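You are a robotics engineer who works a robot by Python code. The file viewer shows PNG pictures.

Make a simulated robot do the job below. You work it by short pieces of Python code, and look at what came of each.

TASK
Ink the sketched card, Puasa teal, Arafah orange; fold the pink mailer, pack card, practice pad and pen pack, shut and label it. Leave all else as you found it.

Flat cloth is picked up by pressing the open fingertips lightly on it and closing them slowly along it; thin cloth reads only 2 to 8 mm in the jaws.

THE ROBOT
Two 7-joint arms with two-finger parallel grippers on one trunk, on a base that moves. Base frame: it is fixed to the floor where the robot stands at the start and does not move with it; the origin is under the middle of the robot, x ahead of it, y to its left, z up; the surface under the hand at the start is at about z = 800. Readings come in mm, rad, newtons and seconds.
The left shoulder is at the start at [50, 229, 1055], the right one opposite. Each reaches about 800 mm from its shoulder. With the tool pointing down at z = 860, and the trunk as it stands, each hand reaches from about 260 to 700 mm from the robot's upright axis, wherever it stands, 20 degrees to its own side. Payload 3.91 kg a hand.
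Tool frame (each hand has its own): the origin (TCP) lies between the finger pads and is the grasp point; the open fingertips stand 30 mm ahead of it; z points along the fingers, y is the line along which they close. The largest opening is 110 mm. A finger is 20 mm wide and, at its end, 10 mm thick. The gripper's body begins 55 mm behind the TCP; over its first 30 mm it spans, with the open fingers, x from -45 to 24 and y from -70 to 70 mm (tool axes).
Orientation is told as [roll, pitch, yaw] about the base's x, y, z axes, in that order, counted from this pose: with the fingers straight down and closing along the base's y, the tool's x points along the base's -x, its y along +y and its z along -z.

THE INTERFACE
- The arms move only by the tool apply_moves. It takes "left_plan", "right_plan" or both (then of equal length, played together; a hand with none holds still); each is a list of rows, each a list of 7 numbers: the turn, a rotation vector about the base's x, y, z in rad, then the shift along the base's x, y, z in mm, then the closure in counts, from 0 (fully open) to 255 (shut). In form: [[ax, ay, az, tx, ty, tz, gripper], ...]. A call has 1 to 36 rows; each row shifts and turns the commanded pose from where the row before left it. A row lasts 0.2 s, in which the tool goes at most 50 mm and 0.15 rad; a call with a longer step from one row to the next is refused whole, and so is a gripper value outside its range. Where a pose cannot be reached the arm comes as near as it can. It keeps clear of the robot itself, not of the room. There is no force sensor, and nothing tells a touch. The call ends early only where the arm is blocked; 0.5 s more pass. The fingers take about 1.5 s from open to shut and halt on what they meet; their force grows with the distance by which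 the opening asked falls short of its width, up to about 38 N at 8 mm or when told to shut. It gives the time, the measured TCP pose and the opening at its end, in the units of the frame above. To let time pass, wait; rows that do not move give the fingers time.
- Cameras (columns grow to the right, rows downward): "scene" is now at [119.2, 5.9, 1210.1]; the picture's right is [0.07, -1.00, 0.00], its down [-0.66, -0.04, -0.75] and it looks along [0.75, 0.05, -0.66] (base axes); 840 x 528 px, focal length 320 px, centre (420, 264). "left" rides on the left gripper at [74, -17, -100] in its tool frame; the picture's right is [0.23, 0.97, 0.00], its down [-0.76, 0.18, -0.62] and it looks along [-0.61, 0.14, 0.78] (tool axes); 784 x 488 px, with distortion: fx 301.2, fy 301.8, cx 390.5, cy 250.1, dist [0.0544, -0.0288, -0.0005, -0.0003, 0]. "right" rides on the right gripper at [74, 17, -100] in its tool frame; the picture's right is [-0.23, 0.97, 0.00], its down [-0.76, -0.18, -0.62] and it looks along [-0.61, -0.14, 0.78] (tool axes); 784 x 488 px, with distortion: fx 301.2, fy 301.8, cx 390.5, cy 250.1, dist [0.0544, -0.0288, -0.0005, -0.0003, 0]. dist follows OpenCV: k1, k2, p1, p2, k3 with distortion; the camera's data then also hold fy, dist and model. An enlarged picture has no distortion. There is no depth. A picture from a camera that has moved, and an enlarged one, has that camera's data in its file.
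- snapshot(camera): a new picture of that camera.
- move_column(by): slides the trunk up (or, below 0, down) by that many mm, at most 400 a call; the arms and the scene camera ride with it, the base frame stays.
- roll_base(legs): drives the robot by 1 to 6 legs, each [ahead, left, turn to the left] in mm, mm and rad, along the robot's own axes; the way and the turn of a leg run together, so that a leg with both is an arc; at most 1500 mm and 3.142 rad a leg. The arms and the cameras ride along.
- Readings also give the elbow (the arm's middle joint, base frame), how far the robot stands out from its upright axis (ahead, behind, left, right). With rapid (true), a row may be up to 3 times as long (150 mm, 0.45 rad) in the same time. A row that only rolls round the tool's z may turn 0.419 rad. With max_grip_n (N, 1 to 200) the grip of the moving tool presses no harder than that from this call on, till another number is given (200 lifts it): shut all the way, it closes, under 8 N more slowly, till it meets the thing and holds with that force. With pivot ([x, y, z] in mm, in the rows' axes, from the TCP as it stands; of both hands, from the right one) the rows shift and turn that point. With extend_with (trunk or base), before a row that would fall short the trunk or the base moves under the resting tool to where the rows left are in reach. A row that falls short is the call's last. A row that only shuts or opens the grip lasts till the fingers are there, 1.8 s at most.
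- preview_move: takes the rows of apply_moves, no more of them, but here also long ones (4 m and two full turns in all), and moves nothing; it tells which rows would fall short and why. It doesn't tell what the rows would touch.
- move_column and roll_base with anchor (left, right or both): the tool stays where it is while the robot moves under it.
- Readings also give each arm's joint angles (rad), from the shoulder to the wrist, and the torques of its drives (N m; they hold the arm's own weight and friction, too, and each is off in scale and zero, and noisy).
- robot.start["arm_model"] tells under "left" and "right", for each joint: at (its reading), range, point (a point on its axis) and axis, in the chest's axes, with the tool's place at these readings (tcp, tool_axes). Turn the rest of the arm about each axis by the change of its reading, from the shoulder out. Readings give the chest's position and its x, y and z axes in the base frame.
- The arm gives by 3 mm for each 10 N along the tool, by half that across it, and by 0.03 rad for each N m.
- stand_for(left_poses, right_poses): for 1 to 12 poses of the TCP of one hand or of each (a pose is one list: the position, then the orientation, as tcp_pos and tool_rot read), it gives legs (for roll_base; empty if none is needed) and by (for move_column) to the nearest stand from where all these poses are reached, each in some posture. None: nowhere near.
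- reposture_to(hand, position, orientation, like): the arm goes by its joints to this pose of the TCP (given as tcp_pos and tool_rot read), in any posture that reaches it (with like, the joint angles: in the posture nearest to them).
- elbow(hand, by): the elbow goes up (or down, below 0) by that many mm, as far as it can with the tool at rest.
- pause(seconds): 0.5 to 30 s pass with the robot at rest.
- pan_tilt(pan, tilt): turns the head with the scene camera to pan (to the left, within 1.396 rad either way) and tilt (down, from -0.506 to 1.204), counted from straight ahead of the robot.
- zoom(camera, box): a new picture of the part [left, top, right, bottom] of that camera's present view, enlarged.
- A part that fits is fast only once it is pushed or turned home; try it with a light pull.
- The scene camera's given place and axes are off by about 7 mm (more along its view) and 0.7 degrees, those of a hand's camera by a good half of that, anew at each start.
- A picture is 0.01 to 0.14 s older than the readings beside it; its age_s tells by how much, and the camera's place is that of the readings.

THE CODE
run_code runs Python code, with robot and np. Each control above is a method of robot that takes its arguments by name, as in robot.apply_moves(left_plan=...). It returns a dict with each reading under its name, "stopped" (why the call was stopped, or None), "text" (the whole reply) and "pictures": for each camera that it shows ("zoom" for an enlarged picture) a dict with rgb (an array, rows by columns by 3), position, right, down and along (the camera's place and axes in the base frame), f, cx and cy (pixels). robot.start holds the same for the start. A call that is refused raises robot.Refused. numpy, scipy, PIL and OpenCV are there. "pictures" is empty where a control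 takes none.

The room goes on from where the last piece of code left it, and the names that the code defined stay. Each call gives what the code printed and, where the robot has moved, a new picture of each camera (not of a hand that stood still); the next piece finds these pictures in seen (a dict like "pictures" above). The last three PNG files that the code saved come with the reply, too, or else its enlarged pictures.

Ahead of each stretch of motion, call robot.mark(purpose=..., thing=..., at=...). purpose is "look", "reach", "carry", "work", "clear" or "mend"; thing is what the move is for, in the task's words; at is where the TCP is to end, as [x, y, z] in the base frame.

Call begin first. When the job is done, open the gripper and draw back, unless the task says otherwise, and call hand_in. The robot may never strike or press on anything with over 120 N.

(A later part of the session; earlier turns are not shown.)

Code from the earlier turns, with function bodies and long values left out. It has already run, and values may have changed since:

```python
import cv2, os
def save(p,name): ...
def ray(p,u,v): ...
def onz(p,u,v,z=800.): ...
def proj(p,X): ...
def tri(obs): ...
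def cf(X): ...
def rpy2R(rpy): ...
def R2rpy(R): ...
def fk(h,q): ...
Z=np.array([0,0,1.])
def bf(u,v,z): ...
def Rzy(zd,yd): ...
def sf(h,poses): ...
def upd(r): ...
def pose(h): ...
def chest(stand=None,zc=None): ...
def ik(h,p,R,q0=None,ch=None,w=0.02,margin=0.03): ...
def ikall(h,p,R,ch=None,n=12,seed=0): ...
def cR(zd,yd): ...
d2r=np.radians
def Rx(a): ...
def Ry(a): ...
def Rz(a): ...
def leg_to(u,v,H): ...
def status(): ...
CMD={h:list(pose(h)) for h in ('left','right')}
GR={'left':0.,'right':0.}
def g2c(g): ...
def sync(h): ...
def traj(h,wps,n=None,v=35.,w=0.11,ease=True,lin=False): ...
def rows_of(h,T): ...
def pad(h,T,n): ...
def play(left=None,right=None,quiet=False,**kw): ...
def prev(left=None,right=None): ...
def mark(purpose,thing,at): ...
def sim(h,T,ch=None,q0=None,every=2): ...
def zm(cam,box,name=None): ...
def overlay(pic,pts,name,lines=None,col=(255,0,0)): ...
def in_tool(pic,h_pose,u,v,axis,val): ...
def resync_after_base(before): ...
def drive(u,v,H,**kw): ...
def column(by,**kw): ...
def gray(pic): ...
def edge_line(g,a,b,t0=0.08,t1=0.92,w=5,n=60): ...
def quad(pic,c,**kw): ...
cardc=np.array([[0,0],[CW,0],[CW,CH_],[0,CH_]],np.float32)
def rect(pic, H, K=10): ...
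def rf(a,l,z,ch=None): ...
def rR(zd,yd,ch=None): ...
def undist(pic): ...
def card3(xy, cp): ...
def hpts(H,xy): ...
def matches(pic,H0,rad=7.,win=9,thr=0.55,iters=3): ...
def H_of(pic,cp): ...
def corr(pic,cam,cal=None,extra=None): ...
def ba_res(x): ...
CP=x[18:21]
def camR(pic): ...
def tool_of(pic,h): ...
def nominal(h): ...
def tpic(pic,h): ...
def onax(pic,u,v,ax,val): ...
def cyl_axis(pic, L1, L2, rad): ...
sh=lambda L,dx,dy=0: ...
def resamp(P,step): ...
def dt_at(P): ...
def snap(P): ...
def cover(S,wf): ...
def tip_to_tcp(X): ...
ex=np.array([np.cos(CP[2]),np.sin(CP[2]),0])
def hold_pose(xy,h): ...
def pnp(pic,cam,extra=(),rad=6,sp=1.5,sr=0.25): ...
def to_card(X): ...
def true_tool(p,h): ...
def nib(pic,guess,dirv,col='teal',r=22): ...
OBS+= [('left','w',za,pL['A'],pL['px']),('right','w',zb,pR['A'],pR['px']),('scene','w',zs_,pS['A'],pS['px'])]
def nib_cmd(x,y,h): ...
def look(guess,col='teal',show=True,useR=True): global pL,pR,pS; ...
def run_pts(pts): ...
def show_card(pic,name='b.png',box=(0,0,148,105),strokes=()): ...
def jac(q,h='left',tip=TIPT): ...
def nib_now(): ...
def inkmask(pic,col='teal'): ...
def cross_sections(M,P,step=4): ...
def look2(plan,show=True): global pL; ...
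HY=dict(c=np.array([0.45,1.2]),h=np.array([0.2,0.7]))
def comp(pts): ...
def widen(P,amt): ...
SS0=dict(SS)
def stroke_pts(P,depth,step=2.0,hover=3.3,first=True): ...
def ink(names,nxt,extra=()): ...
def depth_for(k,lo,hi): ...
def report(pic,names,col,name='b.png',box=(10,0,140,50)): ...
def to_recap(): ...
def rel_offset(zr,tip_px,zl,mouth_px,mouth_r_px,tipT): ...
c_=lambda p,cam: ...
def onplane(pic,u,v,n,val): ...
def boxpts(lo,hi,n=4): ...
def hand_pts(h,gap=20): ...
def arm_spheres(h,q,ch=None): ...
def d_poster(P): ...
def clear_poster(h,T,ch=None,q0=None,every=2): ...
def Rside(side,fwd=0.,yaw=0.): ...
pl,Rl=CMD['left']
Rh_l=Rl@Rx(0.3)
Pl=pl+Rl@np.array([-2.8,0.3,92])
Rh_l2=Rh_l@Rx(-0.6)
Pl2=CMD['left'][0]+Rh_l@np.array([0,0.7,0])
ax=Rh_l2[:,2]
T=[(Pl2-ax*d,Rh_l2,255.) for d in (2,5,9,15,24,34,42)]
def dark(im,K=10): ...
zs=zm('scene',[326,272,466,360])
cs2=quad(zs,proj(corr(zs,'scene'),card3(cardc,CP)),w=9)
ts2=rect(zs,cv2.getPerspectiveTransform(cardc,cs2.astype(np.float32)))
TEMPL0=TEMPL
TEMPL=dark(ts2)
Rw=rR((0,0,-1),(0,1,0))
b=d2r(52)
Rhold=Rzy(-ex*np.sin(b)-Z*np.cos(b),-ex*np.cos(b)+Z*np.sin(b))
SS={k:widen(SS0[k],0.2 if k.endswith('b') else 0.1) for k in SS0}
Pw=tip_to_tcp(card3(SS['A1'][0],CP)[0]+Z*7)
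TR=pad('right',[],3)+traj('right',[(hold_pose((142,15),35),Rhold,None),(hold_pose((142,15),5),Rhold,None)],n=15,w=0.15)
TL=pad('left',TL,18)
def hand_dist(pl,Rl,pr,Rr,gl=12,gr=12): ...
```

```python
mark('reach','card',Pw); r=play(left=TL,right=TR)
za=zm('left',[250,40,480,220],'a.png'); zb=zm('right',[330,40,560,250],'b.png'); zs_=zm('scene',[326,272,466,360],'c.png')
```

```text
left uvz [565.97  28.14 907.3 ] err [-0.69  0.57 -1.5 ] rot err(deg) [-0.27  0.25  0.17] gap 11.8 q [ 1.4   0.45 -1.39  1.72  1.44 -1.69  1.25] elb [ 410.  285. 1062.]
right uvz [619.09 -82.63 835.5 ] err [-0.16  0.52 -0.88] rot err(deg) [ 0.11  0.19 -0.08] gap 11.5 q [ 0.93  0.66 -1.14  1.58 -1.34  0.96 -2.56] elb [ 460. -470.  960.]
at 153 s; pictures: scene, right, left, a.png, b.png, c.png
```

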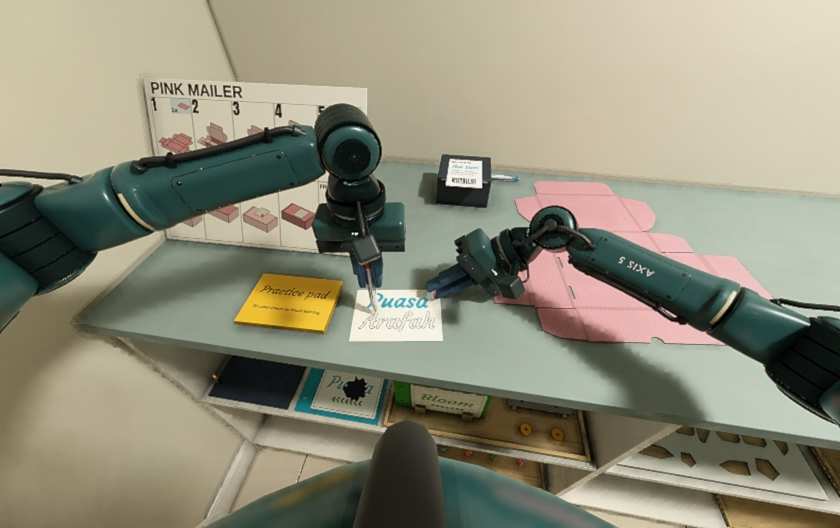

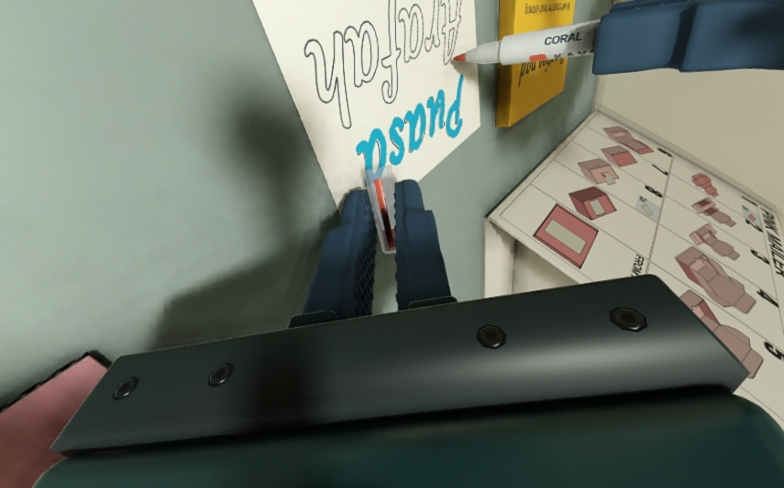

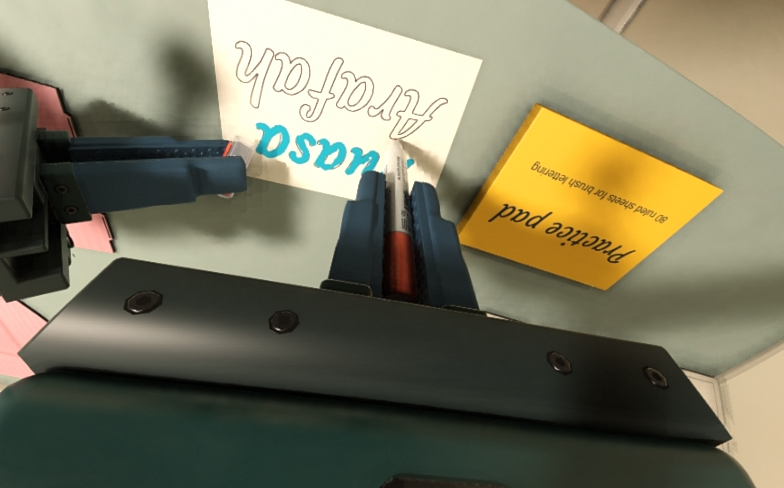

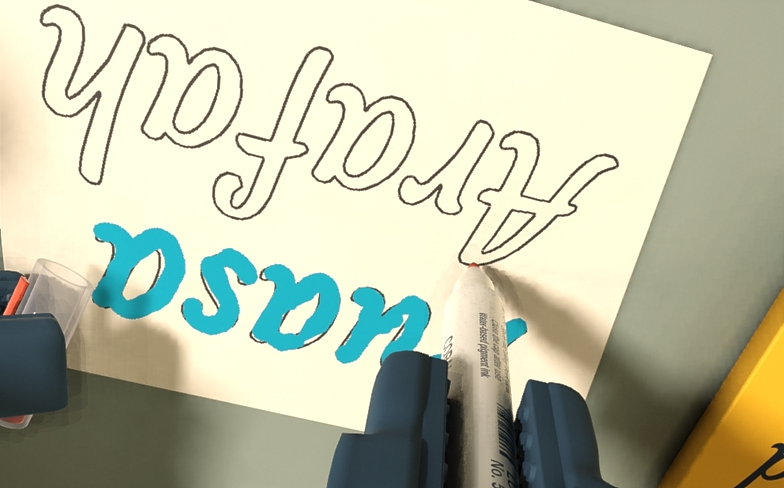

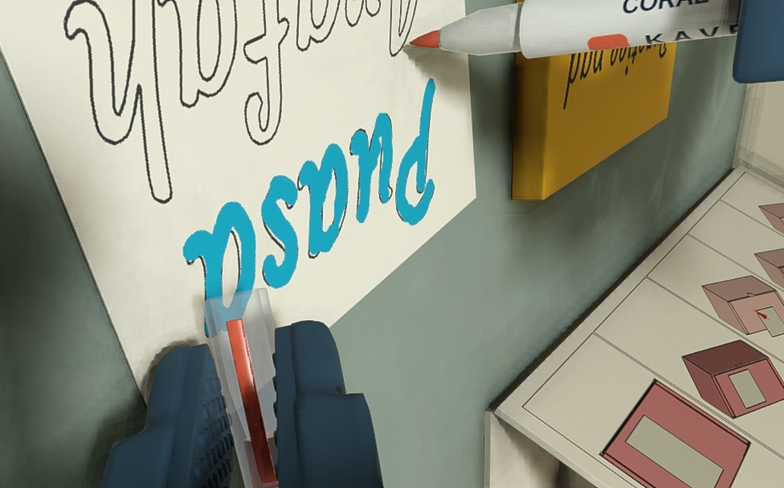

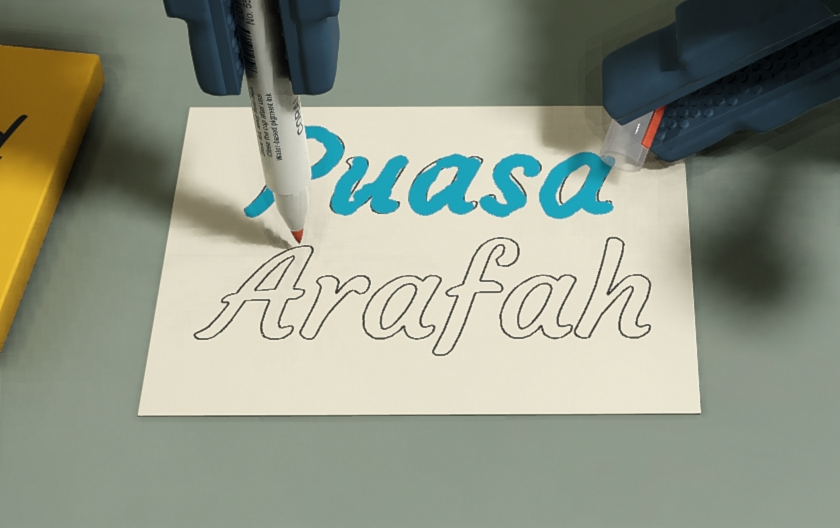

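```python
pL=pnp(za,'left'); pR=pnp(zb,'right'); pS=pnp(zs_,'scene')
for p in (pL,pR,pS): print(p['n'],p['rms'],p['dx'][:3],np.degrees(p['dx'][3:]))
a=nib(za,(473,265),(0,-1),'o'); b_=nib(zb,(415,42),(-1,0.15),'o'); c=nib(zs_,(298,238),(0.1,1),'o'); print(a,b_,c)
X,er=tri([(pL,*a),(pR,*b_),(pS,*c)]); print('nib',to_card(X),er,'wanted',SS['A1'][0])
tp=true_tool(pL,'left'); TIPT=tp[1].T@(X-tp[0]); print('left true-cmd',cf(tp[0]-CMD['left'][0]),'tip in tool',TIPT)
tp=true_tool(pR,'right'); print('right true-cmd',cf(tp[0]-CMD['right'][0]),'finger',to_card(tp[0]+tp[1]@np.array([0,-16,30])))
OBS+= [('left','w2',za,pL['A'],pL['px']),('right','w2',zb,pR['A'],pR['px']),('scene','w2',zs_,pS['A'],pS['px'])]
```

```text
77 0.1467285215630627 [1.56 0.29 0.5 ] [-0.11 -0.1   0.23]
70 0.38558986393172434 [ 2.25 -0.02 -3.01] [-0.16 -0.43  0.14]
80 0.12388494193371105 [-0.95 -0.11  0.01] [0.02 0.14 0.2 ]
[473.23 262.7 ] [410.44  42.5 ] [298.73 241.5 ]
nib [38.09 52.79  4.12] [0.12, 0.11, 0.21] wanted [39.19 53.03]
left true-cmd [ 0.27  1.73 -2.51] tip in tool [  3.04  -1.11 101.89]
right true-cmd [ 0.47 -1.03  0.63] finger [143.14  14.91   5.61]
at 153 s; pictures: none, as the robot has not moved
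```

```python
OFF=to_card(X)-np.array([*SS['A1'][0],7]); print(OFF)
OFF[0]+=0.4
TL=[(nib_cmd(*SS['A1'][0],3.3),Rw,255.)]*3
pr=CMD['right'][0]; TR=[(pr-Z*d,Rhold,255.) for d in (3,5,6)]
mark('work','card',TL[0][0]); r=play(left=TL,right=TR)
def look2(plan,show=True):
    global pL
    zl=zm('left',[250,40,480,220],'a.png' if show else None); pL=pnp(zl,'left'); X=nib_now()
    p,R=pose('left'); Xr=to_card(p+R@TIPT)
    print('nib',X,'err',X-np.array(plan),'by reading',Xr-np.array(plan),'n',pL['n'],round(pL['rms'],2))
    return X
X=look2((*SS['A1'][0],3.3))
zb=zm('right',[330,40,560,250],'b.png'); pR=pnp(zb,'right'); zs_=zm('scene',[326,272,466,360]); pS=pnp(zs_,'scene')
G=card3(X[:2],CP)[0]+Z*(X[2]+2)
Y,er=tri([(pL,473.2,262.7),(pR,*nib(zb,proj(pR,G)[0],(-1,0.15),'o')),(pS,*nib(zs_,proj(pS,G)[0],(0.1,1),'o'))]); print(to_card(Y),er)
tp=true_tool(pR,'right'); print('right true-cmd',cf(tp[0]-CMD['right'][0]),'finger',to_card(tp[0]+tp[1]@np.array([0,-16,30])))
```

```text
[-1.11 -0.25 -2.88]
left uvz [565.66  27.27 907.3 ] err [-0.86  0.44 -0.68] rot err(deg) [-0.27  0.25  0.17] gap 11.8 q [ 1.4   0.45 -1.39  1.73  1.44 -1.69  1.26] elb [ 411.  286. 1062.]
right uvz [621.16 -81.26 831.5 ] err [1.91 1.89 1.12] rot err(deg) [ 0.08  0.42 -0.19] gap 11.5 q [ 0.92  0.66 -1.14  1.57 -1.34  0.96 -2.57] elb [ 457. -467.  961.]
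nib [39.75 53.2   3.04] err [ 0.56  0.17 -0.26] by reading [0.77 1.36 1.83] n 74 0.15
[39.69 53.13  2.89] [0.14, 0.07, 0.18]
right true-cmd [ 1.86 -0.9   2.88] finger [143.12  13.44   1.91]
at 154 s; pictures: scene, right, a.png, b.png
```

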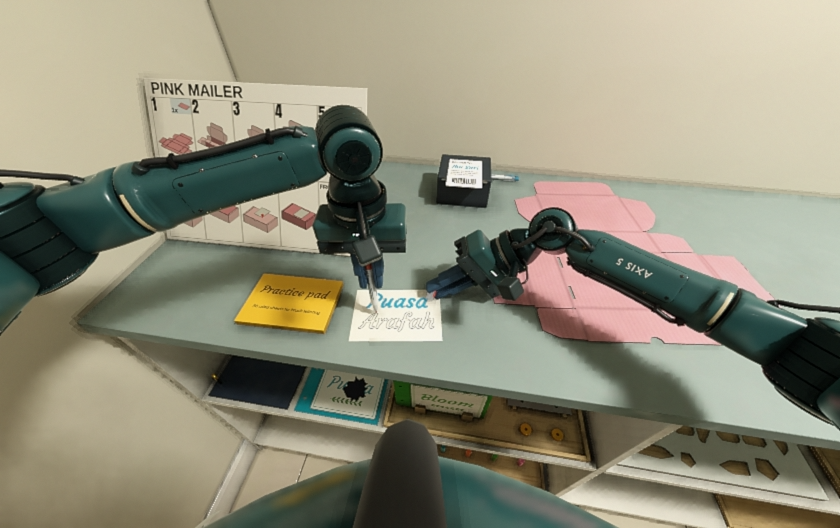

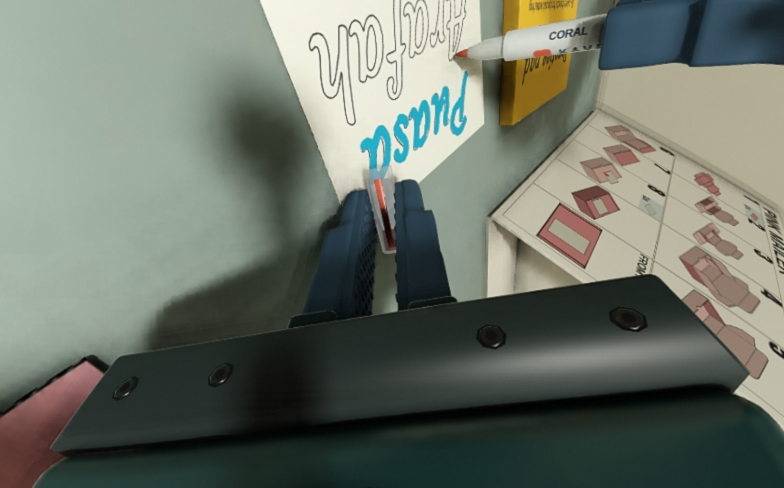

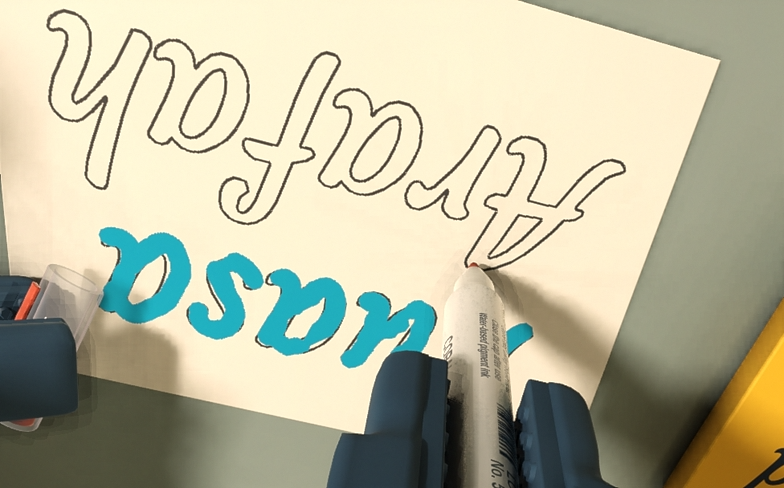

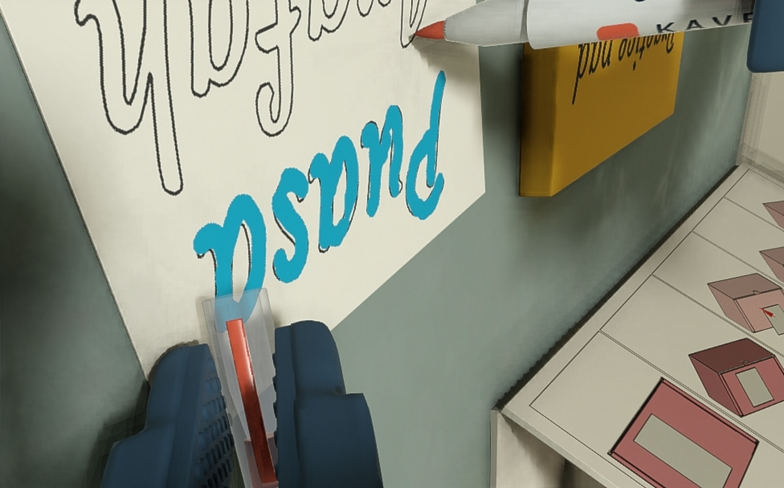

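```python
OFF=OFF+np.array([0.53,0.14,-0.35]); HY.update(c=np.array([0.2,0.45]),h=np.array([0.15,0.25]),s=[1,1])
mark('work','Arafah',nib_cmd(*SS['h2'][-1],3))
last=ink(['A2'],'A1'); X=look2(last,False)
def inkmask(pic,col='o'):
    im=rect(pic,H_of(pic,CP)).astype(float)
    if col=='teal': return (im[...,2]-im[...,0])/(im.sum(2)+1)>0.12
    return (im[...,0]-im[...,1])/(im[...,0]+im[...,1]+1)>0.2
im=show_card(pL,'a.png',box=(5,42,100,95),strokes=[SS0['A2']]); print(cross_sections(inkmask(pL),SS0['A2'])[:,:3].T)
```

```text
left uvz [565.68  26.56 907.7 ] err [-1.58 -0.97 -0.93] rot err(deg) [-0.27  0.25  0.17] gap 11.8 q [ 1.4   0.44 -1.38  1.73  1.44 -1.7   1.26] elb [ 410.  282. 1061.]
nib [40.51 53.77  4.15] err [1.37 1.43 0.55] by reading [1.52 2.16 1.93] n 74 0.14
[[ 0.    4.    8.   12.   16.   20.   24.   28.   32.   36.   40.   44.   48.   52.   56.   60.   64.  ]
 [-1.1  -0.83  0.1    nan   nan   nan -0.7  -0.5  -0.9  -0.95 -0.75 -0.8  -1.1    nan   nan   nan   nan]
 [ 4.6   4.25  4.2   0.    0.    0.    3.1   4.4   3.6   4.6   4.1   2.2   1.3   0.    0.    0.    0.  ]]
at 159 s; pictures: scene, a.png
```

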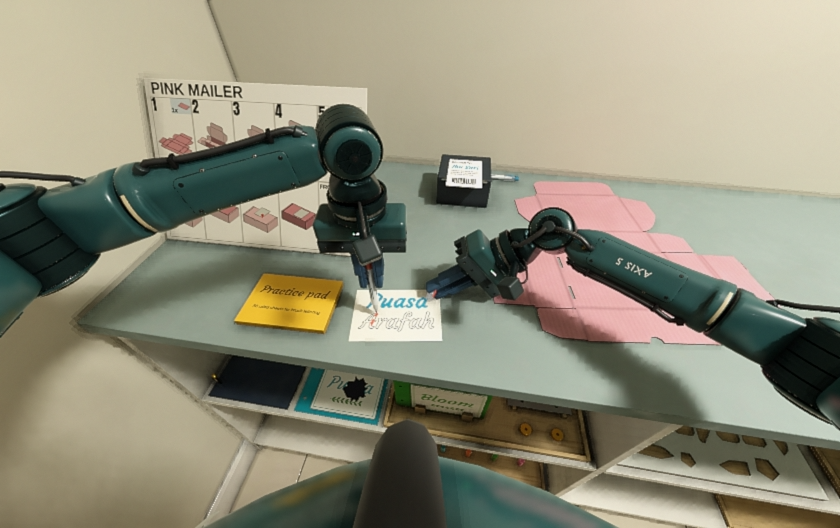

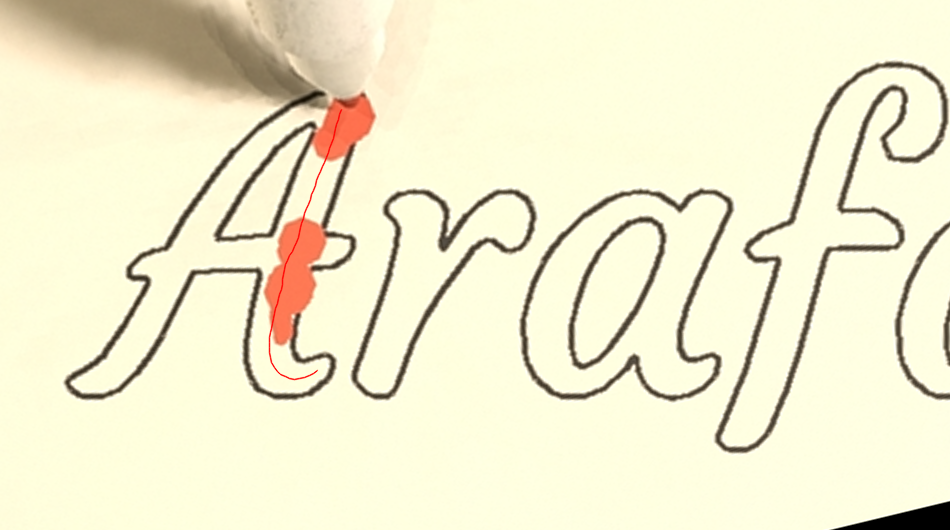

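```python
OFF=OFF+np.array([0.8,0.05,0.65])
mark('mend','Arafah',nib_cmd(*SS['A2'][-1],3))
last=ink(['A2'],'A1'); X=look2(last,False)
im=show_card(pL,'a.png',box=(5,42,100,95),strokes=[SS0['A2']]); print(cross_sections(inkmask(pL),SS0['A2'])[:,:3].T)
```

```text
left uvz [566.45  28.79 905.1 ] err [-0.74  0.46 -2.88] rot err(deg) [-0.27  0.25  0.17] gap 11.8 q [ 1.39  0.45 -1.38  1.73  1.43 -1.71  1.25] elb [ 412.  284. 1058.]
nib [39.11 52.86  3.03] err [-0.03  0.52 -0.57] by reading [-0.56  1.06 -0.67] n 75 0.17
[[ 0.    4.    8.   12.   16.   20.   24.   28.   32.   36.   40.   44.   48.   52.   56.   60.   64.  ]
 [-1.05 -0.83 -0.   -0.45 -0.05 -0.35 -0.43 -0.45 -0.7  -0.95 -0.75 -0.45 -0.   -0.18 -0.18 -1.45 -0.35]
 [ 4.7   4.45  4.4   2.6   5.    5.4   4.85  4.5   4.1   4.8   4.3   3.7   5.    5.65  5.35  7.1   4.  ]]
at 164 s; pictures: scene, a.png
```

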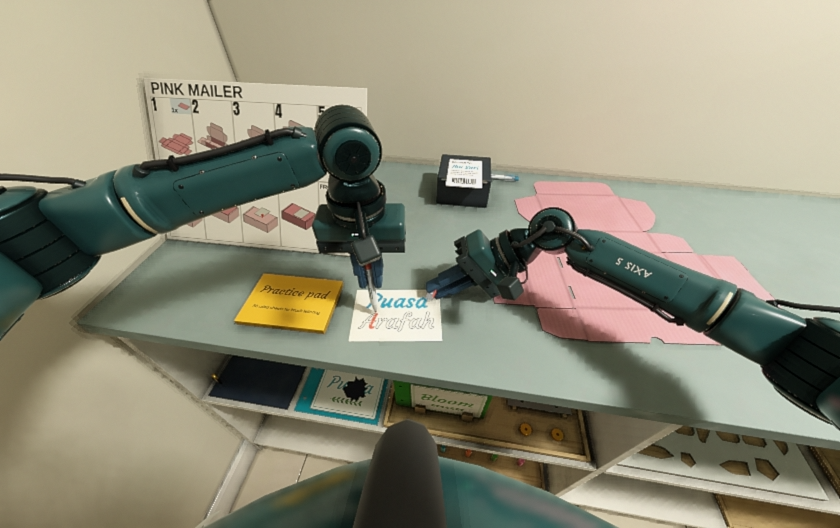

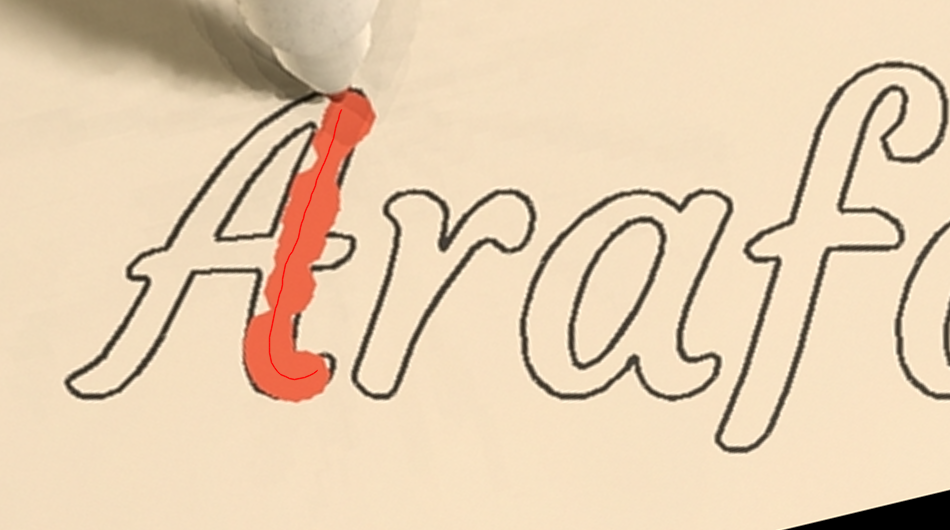

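```python
LO,HI=-0.45,0.15
mark('work','Arafah',nib_cmd(*SS['h2'][-1],3))
last=ink(['A1'],'A3'); X=look2(last,False)
last=ink(['A3'],'r1'); X=look2(last,False)
im=show_card(pL,'a.png',box=(5,42,100,95),strokes=[SS0['A1'],SS0['A3']]); M=inkmask(pL); print(cross_sections(M,SS0['A1'])[:,:3].T); print(cross_sections(M,SS0['A3'])[:,:3].T)
```

```text
left uvz [548.86  45.36 906.5 ] err [ 0.23  0.09 -1.48] rot err(deg) [-0.27  0.25  0.17] gap 11.8 q [ 1.39  0.52 -1.38  1.81  1.45 -1.7   1.27] elb [ 399.  303. 1061.]
nib [20.78 67.38  4.03] err [ 1.23 -0.66  0.43] by reading [-0.05  0.16  0.73] n 77 0.11
left uvz [558.02  20.52 908.2 ] err [-0.53 -0.26  0.22] rot err(deg) [-0.27  0.25  0.17] gap 11.8 q [ 1.4   0.44 -1.39  1.75  1.44 -1.7   1.29] elb [ 412.  281. 1059.]
nib [46.06 61.97  4.55] err [ 0.79 -0.06  0.95] by reading [0.19 0.96 2.43] n 64 0.14
[[ 0.    4.    8.   12.   16.   20.   24.   28.   32.   36.   40.   44.   48.   52.   56.   60.   64.   68.   72.   76.  ]
 [  nan -3.   -1.3   0.15  0.12 -0.18 -0.33 -0.38 -0.48 -1.38 -1.25 -0.15  0.37  0.05  0.05  0.15  0.3   0.45  0.45  0.6 ]
 [ 0.    4.    7.4   4.8   3.35  3.75  4.85  4.85  5.25  7.25  7.5   6.3   5.25  4.8   4.6   4.1   4.9   5.1   4.7   2.8 ]]
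[[ 0.    4.    8.   12.   16.   20.   24.   28.   32.   36.  ]
 [ 2.87  0.92 -0.35 -1.48 -1.68 -1.63 -0.45  0.75 -0.   -1.5 ]
 [ 4.25  7.95  5.3   7.05  6.65  6.75  5.3   8.5  10.    7.  ]]
at 172 s; pictures: scene, left, a.png
```

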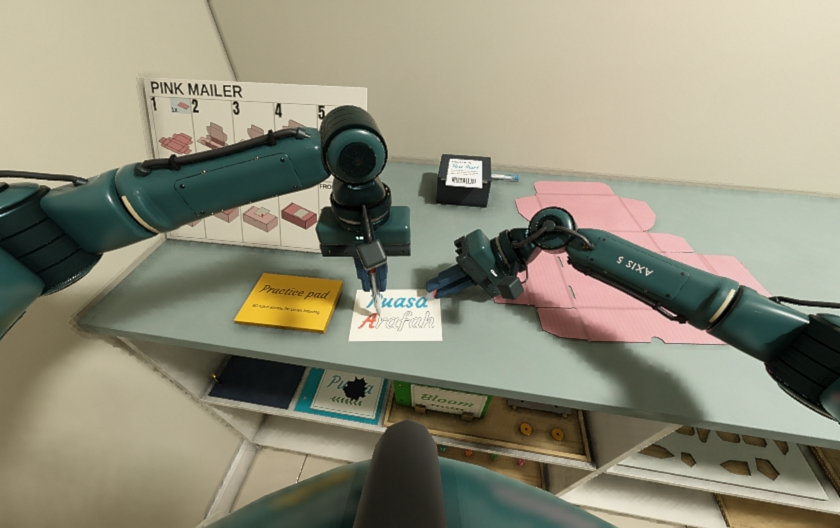

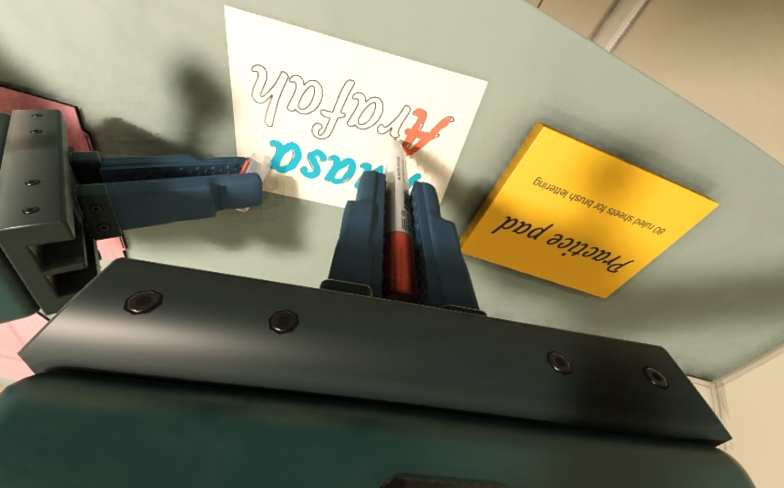

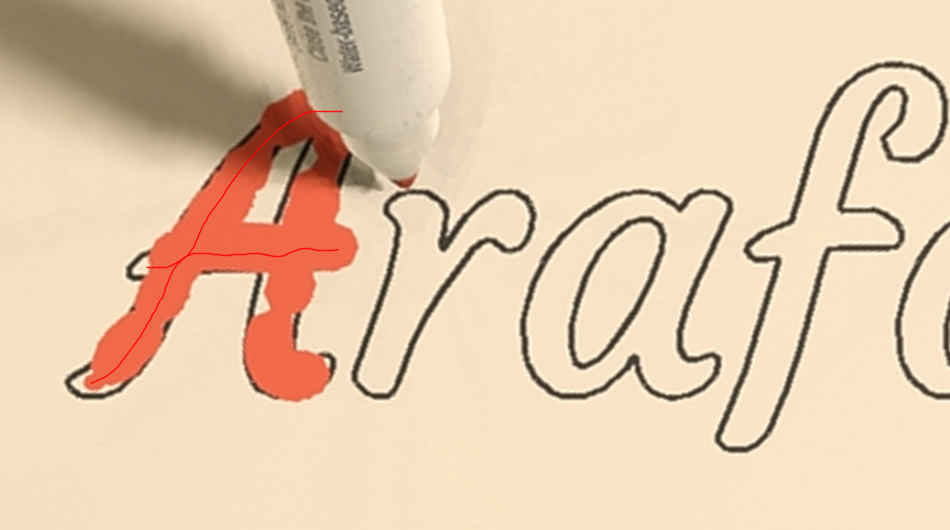

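```python
OFF=OFF+np.array([0.4,-0.5,0.45])
def adapt(X,last,g=0.35):
    global OFF
    inn=X-np.array(last)-np.r_[HY['c']-HY['h']*np.array(HY['s']),0.0]
    OFF=OFF+g*inn*np.array([1,0.7,1]); print('   OFF',OFF)
last=ink(['r1'],'r2'); X=look2(last,False); adapt(X,last)
last=ink(['r2'],'a3b'); X=look2(last,False); adapt(X,last)
im=show_card(pL,'a.png',box=(20,42,115,95),strokes=[SS0['r1'],SS0['r2']]); M=inkmask(pL); print(cross_sections(M,SS0['r1'])[:,:3].T); print(cross_sections(M,SS0['r2'])[:,:3].T)
```

```text
left uvz [550.87  17.03 906.9 ] err [-0.03 -1.71 -0.63] rot err(deg) [-0.16  0.26  0.17] gap 11.8 q [ 1.39  0.44 -1.38  1.78  1.44 -1.71  1.31] elb [ 415.  281. 1061.]
nib [47.29 69.04  3.05] err [ 0.78 -0.38 -0.55] by reading [1.08 1.19 1.13] n 60 0.13
   OFF [ 1.28 -0.82 -2.32]
left uvz [560.26  -7.54 907.3 ] err [ 0.07 -1.01 -0.42] rot err(deg) [-0.16  0.26  0.17] gap 11.8 q [ 1.4   0.35 -1.41  1.71  1.43 -1.69  1.33] elb [ 424.  260. 1059.]
nib [73.84 64.4   2.44] err [ 0.69  0.53 -1.16] by reading [0.16 1.25 1.53] n 53 0.23
   OFF [ 1.5  -0.83 -2.73]
[[ 0.    4.    8.   12.   16.   20.   24.   28.   32.   36.  ]
 [-0.08 -0.05 -1.58 -1.23 -0.35 -0.2  -0.2  -0.28 -0.65 -0.73]
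 [ 5.25  5.5   6.85  7.55  6.2   5.5   5.3   5.15  4.8   4.55]]
[[ 0.    4.    8.   12.   16.   20.   24.  ]
 [-0.18 -1.18 -1.43 -1.53  0.12  0.55  1.17]
 [ 6.45  7.65  7.15  6.95  4.75  6.4   7.65]]
at 179 s; pictures: scene, left, a.png
```

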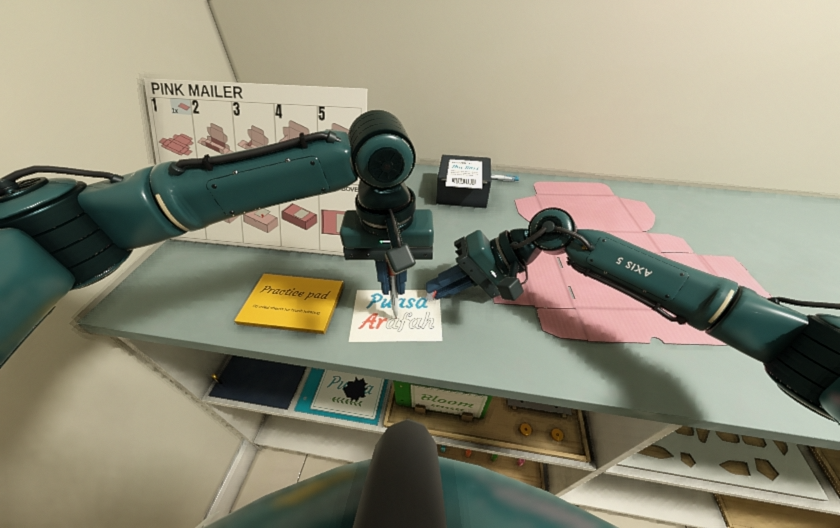

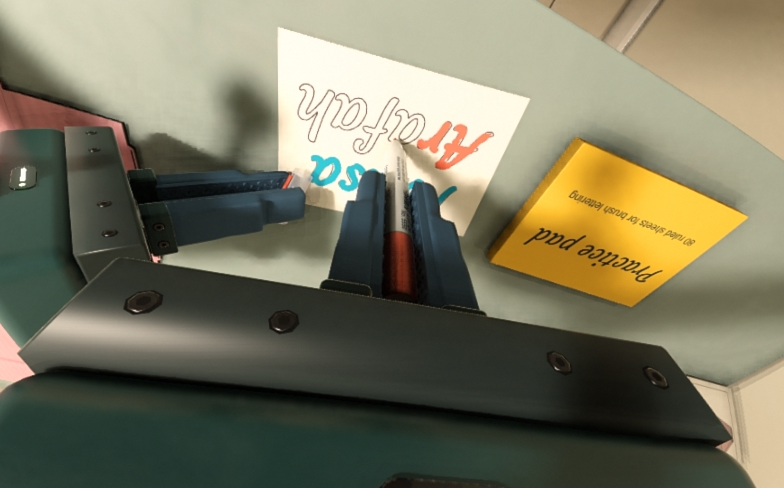

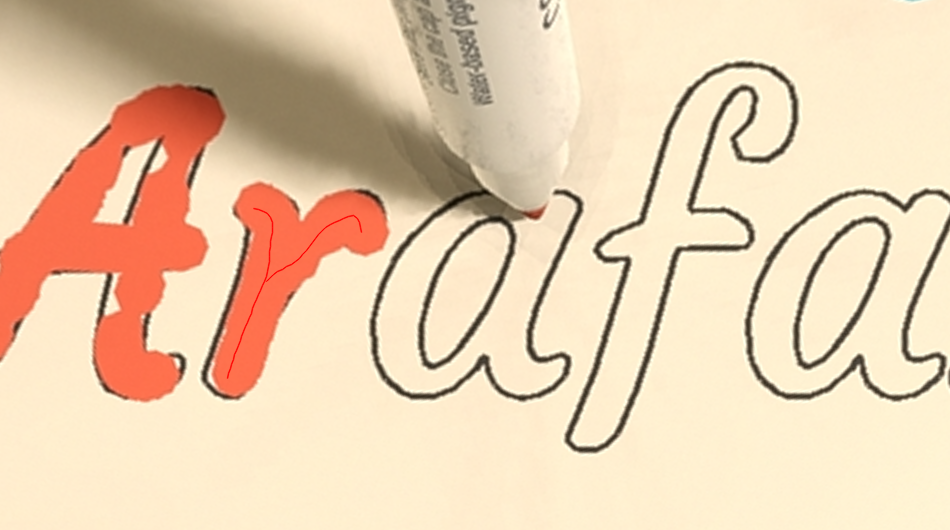

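```python
OFF[2]=-2.45
def adapt(X,last,g=0.35):
    global OFF
    inn=X-np.array(last)-np.r_[HY['c']-HY['h']*np.array(HY['s']),-0.3]
    OFF=OFF+g*inn*np.array([1,0.7,0.5]); print('   OFF',OFF)
for k,n in (('a3b','a3s'),('a3s','f1'),('f1','f2'),('f2','a4b')):
    last=ink([k],n); X=look2(last,False); adapt(X,last)
im=show_card(pL,'a.png',box=(40,42,135,95),strokes=[SS0[k] for k in ('a3b','a3s','f1','f2')]); M=inkmask(pL)
for k in ('a3b','f1'): print(cross_sections(M,SS0[k])[:,1:3].T)
```

```text
left uvz [562.85  -8.65 907.8 ] err [ 0.9  -0.15 -0.05] rot err(deg) [-0.37  0.11  0.17] gap 11.8 q [ 1.4   0.35 -1.4   1.7   1.43 -1.7   1.33] elb [ 427.  258. 1061.]
nib [75.19 63.04  4.17] err [-0.41  0.61  0.57] by reading [-0.38  0.1   2.03] n 55 0.3
   OFF [ 1.34 -0.85 -2.3 ]
left uvz [571.01 -28.24 905.9 ] err [-1.02 -0.68 -1.8 ] rot err(deg) [-0.18  0.03  0.17] gap 11.8 q [ 1.4   0.28 -1.4   1.62  1.42 -1.7   1.32] elb [ 434.  237. 1059.]
nib [96.36 56.6   2.93] err [ 0.54  1.21 -0.67] by reading [-0.3   1.89  0.11] n 55 0.32
   OFF [ 1.51 -0.73 -2.36]
left uvz [559.01 -15.55 907.4 ] err [-0.47 -0.74 -0.36] rot err(deg) [-0.29  0.01  0.17] gap 11.8 q [ 1.4   0.34 -1.4   1.7   1.43 -1.7   1.34] elb [ 427.  251. 1062.]
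nib [80.66 66.79  3.96] err [-0.8   0.85  0.36] by reading [-0.13  1.24  1.62] n 49 0.3
   OFF [ 1.22 -0.69 -2.25]
left uvz [566.4  -44.31 907.  ] err [ 0.16 -0.63 -0.65] rot err(deg) [-0.18  0.03  0.17] gap 11.8 q [ 1.4   0.24 -1.41  1.62  1.42 -1.7   1.36] elb [ 437.  228. 1061.]
nib [110.7   64.41   3.42] err [-0.04  0.64 -0.18] by reading [-0.05  0.56  1.21] n 43 0.39
   OFF [ 1.18 -0.71 -2.23]
[[ 0.77  0.5    nan   nan -0.13 -0.28 -0.4  -0.4  -0.03  0.52  0.87  0.82  0.82  0.35  0.27  0.57  0.5   1.42  1.45  0.2 ]
 [ 7.95  4.1   0.    0.    4.15  4.65  5.    5.4   5.15  4.85  4.65  4.75  4.65  5.3   4.85  4.65  4.1   5.95  5.    4.6 ]]
[[-0.1  -0.1  -0.18 -0.95 -0.63 -0.25  0.02 -0.38 -0.45 -0.35 -0.03  0.17  0.05 -1.03 -0.3   1.15  1.27  0.3   0.32  0.65  0.7   0.32 -0.03  0.3  -0.08]
 [ 4.9   5.1   4.65  3.6   4.15  4.9   5.05  5.25  5.3   5.5   4.85  5.15  4.9   7.95  6.6   7.7   7.15  5.2   5.15  4.7   4.7   5.35  4.95  4.1   4.85]]
at 198 s; pictures: scene, left, a.png
```

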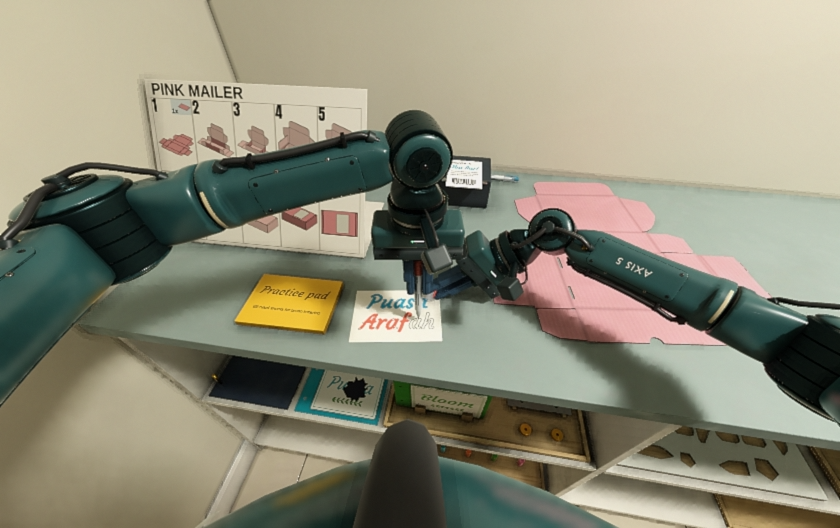

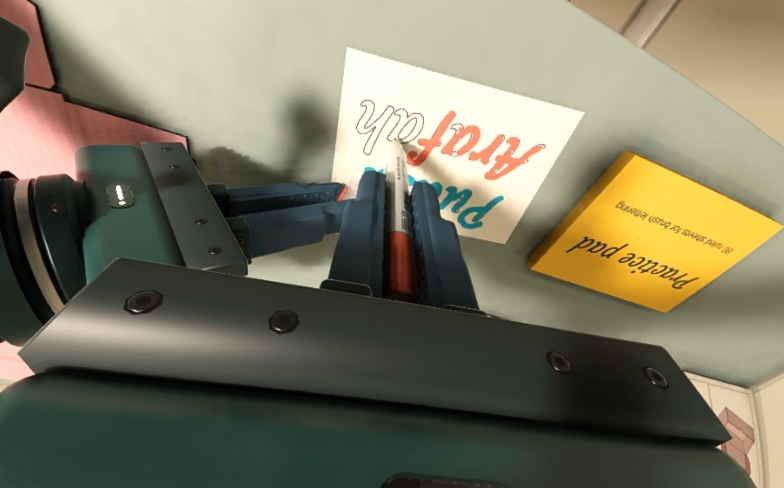

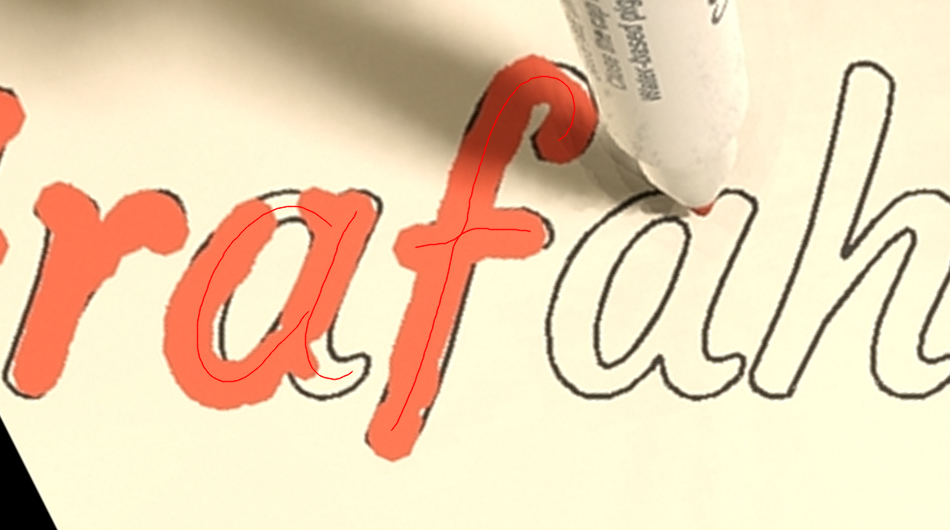

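```python
LO,HI=-0.1,0.45
for k,n in (('a4b','a4s'),('a4s','h1'),('h1','h2')):
    last=ink([k],n); X=look2(last,False); adapt(X,last,0.25)
last=ink(['h2'],None,extra=[(124,72,5),(105,60,6),(88,48,6)])
zs=zm('scene',[326,272,466,360]); cs2=quad(zs,cs2,w=6,t0=0.05,t1=0.6); pS=pnp(zs,'scene'); print(pS['n'],pS['rms'])
M2=report(pS,['A','r','a3','f','a4','h'],'o',box=(5,42,145,95))
zl=zm('left',[250,40,520,220]); pL=pnp(zl,'left'); M=report(pL,['A','r','a3','f','a4','h'],'o','a.png',box=(5,42,145,95))
```

```text
left uvz [566.15 -46.49 906.5 ] err [-1.81 -0.61 -1.13] rot err(deg) [-0.01  0.06  0.11] gap 11.8 q [ 1.4   0.23 -1.4   1.62  1.41 -1.71  1.36] elb [ 442.  221. 1058.]
nib [113.68  64.54   3.99] err [0.54 2.14 0.39] by reading [-0.64  2.52  0.71] n 47 0.38
   OFF [ 1.31 -0.45 -2.14]
left uvz [581.94 -58.62 906.5 ] err [-0.61 -1.42 -1.04] rot err(deg) [-0.01  0.06  0.11] gap 11.8 q [ 1.42  0.18 -1.41  1.52  1.41 -1.69  1.32] elb [ 445.  207. 1061.]
nib [126.83  50.55   3.49] err [ 0.13  0.56 -0.11] by reading [0.22 1.21 0.71] n 51 0.26
   OFF [ 1.33 -0.48 -2.12]
left uvz [557.48 -56.85 906.1 ] err [-3.24 -1.94 -1.42] rot err(deg) [-0.01  0.06  0.11] gap 11.8 q [ 1.4   0.21 -1.41  1.63  1.41 -1.71  1.39] elb [ 441.  217. 1062.]
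nib [121.37  72.2    3.49] err [ 0.29  1.02 -0.11] by reading [0.31 3.91 0.31] n 26 0.45
   OFF [ 1.38 -0.42 -2.09]
left uvz [577.7  -20.16 909.2 ] err [-1.48 -2.04 -0.69] rot err(deg) [-0.14  0.15  0.11] gap 11.8 q [ 1.42  0.29 -1.4   1.61  1.43 -1.7   1.3 ] elb [ 433.  240. 1062.]
85 0.23939861699845918
{'A': np.float64(0.932), 'r': np.float64(0.966), 'a3': np.float64(0.832), 'f': np.float64(0.974), 'a4': np.float64(0.907), 'h': np.float64(0.955)}
outside [(0, np.float64(352.2)), (1, np.float64(34.0)), (1.5, np.float64(9.9)), (2, np.float64(1.4)), (2.5, np.float64(0.0))] area 1364.45
{'A': np.float64(0.933), 'r': np.float64(0.962), 'a3': np.float64(0.833), 'f': np.float64(0.971), 'a4': np.float64(0.904), 'h': np.float64(0.954)}
outside [(0, np.float64(380.4)), (1, np.float64(41.3)), (1.5, np.float64(13.8)), (2, np.float64(3.7)), (2.5, np.float64(1.1))] area 1364.45
at 218 s; pictures: scene, left, b.png, a.png
```

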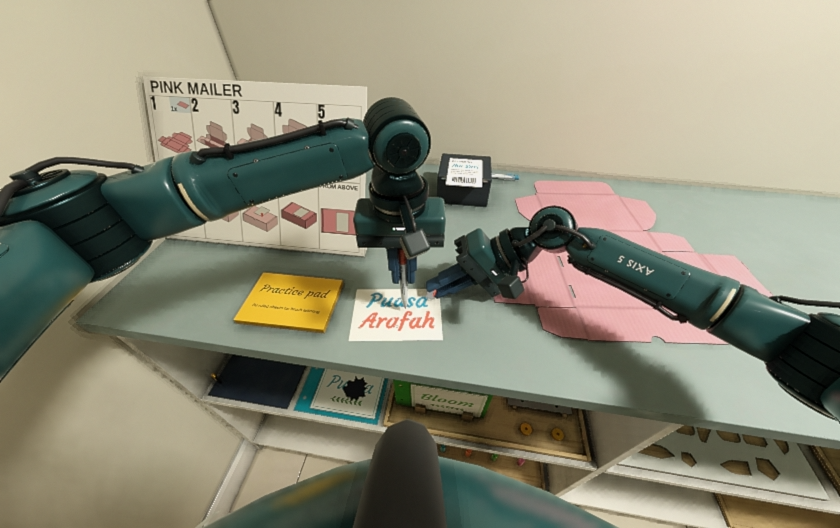

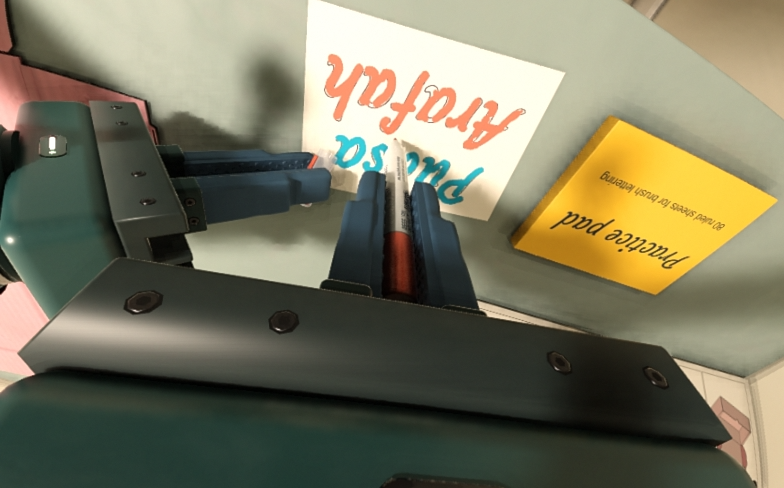

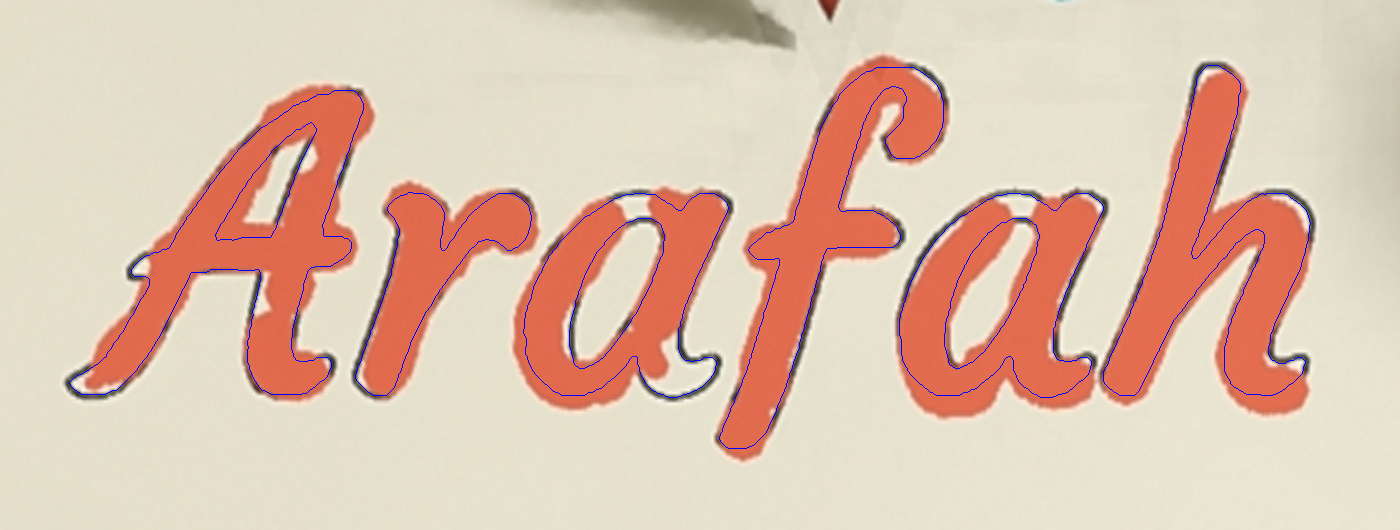

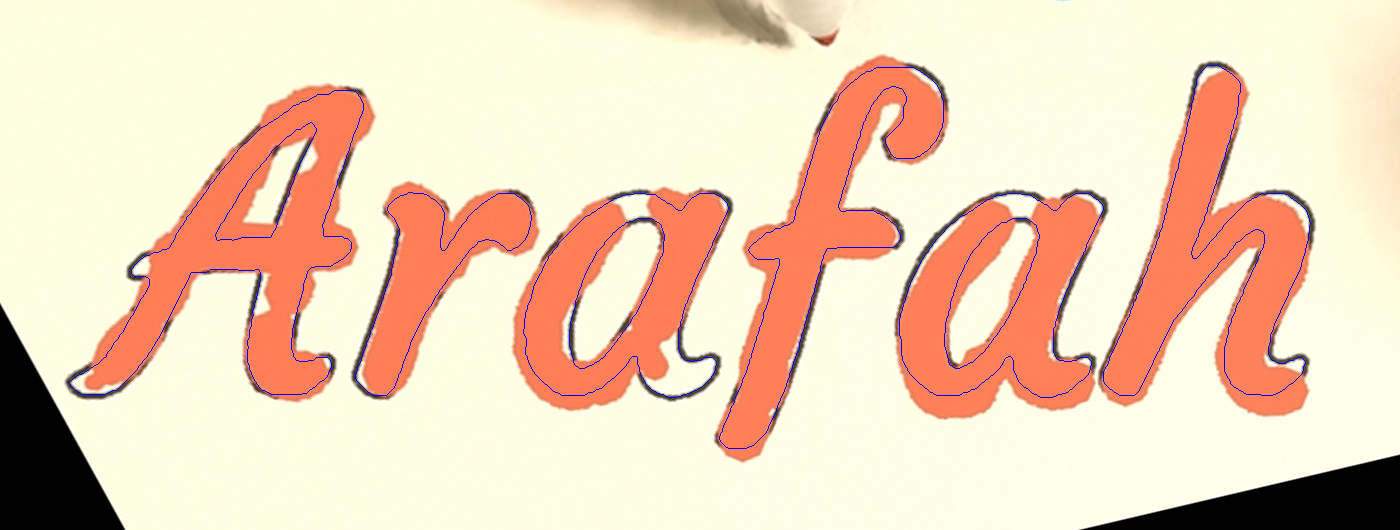

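```python
ts3=rect(pS,H_of(pS,CP)); TEMPL=dark(ts3); TEMPL[:20]=0;TEMPL[-20:]=0;TEMPL[:,:20]=0;TEMPL[:,-20:]=0; TEMPL[:450]=dark(ts2)[:450]; TEMPL[:20]=0;TEMPL[:,:20]=0;TEMPL[:,-20:]=0
fixes=[[(108.3,62.8),(106.2,62.5),(103.8,63.2),(101.2,65.4),(99.2,68.3)],
       [(70.8,76.6),(71.0,78.8),(72.6,80.0),(74.9,79.4)],
       [(70.0,62.8),(68.4,62.6),(66.8,63.0)],
       [(33.0,70.5),(32.2,73.5)],
       [(21.5,68.4),(20.0,68.7)],
       [(17.5,78.2),(15.9,79.7),(14.3,80.2)]]
mark('mend','Arafah',nib_cmd(*fixes[-1][-1],3))
cur=np.array([88.,48.])
def hop(a,b):
    n=max(1,int(np.ceil(np.linalg.norm(np.array(b)-a)/15)))
    return [(*(a+(np.array(b)-a)*(i+1)/n),4.2 if i<n-1 else 3.4) for i in range(n)]
pend=hop(cur,fixes[0][0])
for i,F in enumerate(fixes):
    run_pts(pend); X=look2(pend[-1],False)
    OFF=OFF+(X-np.array(pend[-1]))*np.array([0.8,0.8,0.3])
    P=resamp(np.array(F),0.5); pend=stroke_pts(P,np.full(len(P),0.6),first=False)
    pend+=hop(P[-1],fixes[i+1][0]) if i+1<len(fixes) else [(20,66,9),(30,45,20)]
run_pts(pend)
zs=zm('scene',[326,272,466,360],'c.png'); pS=pnp(zs,'scene'); print(pS['n'],pS['rms'])
M2=report(pS,['A','r','a3','f','a4','h'],'o',box=(5,42,145,95))
```

```text
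left uvz [564.76 -42.   907.4 ] err [-2.3  -1.08  0.11] rot err(deg) [-0.01  0.06  0.11] gap 11.8 q [ 1.41  0.24 -1.4   1.63  1.42 -1.71  1.36] elb [ 438.  228. 1059.]
nib [108.93  64.02   4.24] err [0.63 1.22 0.84] by reading [-0.46  2.8   1.81] n 51 0.29
left uvz [547.42  -5.42 905.3 ] err [-1.1  -0.07 -1.74] rot err(deg) [-0.01  0.06  0.11] gap 11.8 q [ 1.41  0.38 -1.41  1.77  1.44 -1.7   1.37] elb [ 423.  266. 1060.]
nib [69.15 75.79  2.27] err [-1.65 -0.81 -1.13] by reading [-1.78  0.48 -0.29] n 51 0.22
left uvz [559.42  -5.23 906.6 ] err [-2.17 -1.39 -0.78] rot err(deg) [-0.01  0.06  0.11] gap 11.8 q [ 1.41  0.36 -1.4   1.71  1.44 -1.7   1.33] elb [ 426.  261. 1061.]
nib [70.4  63.5   3.12] err [ 0.4   0.7  -0.28] by reading [0.68 2.39 1.01] n 50 0.3
left uvz [546.11  29.67 907.  ] err [-2.65 -2.26 -0.46] rot err(deg) [-0.12  0.04  0.11] gap 11.8 q [ 1.4   0.48 -1.39  1.81  1.44 -1.7   1.31] elb [ 407.  292. 1057.]
nib [33.64 70.73  4.02] err [0.64 0.23 0.62] by reading [1.35 2.44 1.41] n 70 0.25
left uvz [547.48  42.2  907.6 ] err [-1.68 -1.96  0.32] rot err(deg) [-0.01  0.06  0.11] gap 11.8 q [ 1.39  0.52 -1.38  1.82  1.45 -1.71  1.28] elb [ 398.  301. 1057.]
nib [20.69 67.33  3.89] err [-0.81 -1.07  0.49] by reading [0.49 1.25 2.01] n 72 0.26
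left uvz [537.15  45.93 906.5 ] err [-0.97  0.11 -0.63] rot err(deg) [-0.01  0.06  0.11] gap 11.8 q [ 1.38  0.54 -1.38  1.87  1.44 -1.71  1.31] elb [ 395.  308. 1057.]
nib [17.08 78.03  2.78] err [-0.42 -0.17 -0.62] by reading [-0.8   1.08  0.91] n 72 0.25
left uvz [571.06  36.3  923.7 ] err [-1.71 -1.95 -0.22] rot err(deg) [-0.01  0.06  0.11] gap 11.8 q [ 1.43  0.46 -1.38  1.71  1.47 -1.72  1.23] elb [ 410.  287. 1070.]
86 0.1496631356901597
{'A': np.float64(0.967), 'r': np.float64(0.963), 'a3': np.float64(0.973), 'f': np.float64(0.975), 'a4': np.float64(0.965), 'h': np.float64(0.955)}
outside [(0, np.float64(395.7)), (1, np.float64(41.8)), (1.5, np.float64(10.9)), (2, np.float64(1.6)), (2.5, np.float64(0.0))] area 1364.45
at 231 s; pictures: scene, left, c.png, b.png
```

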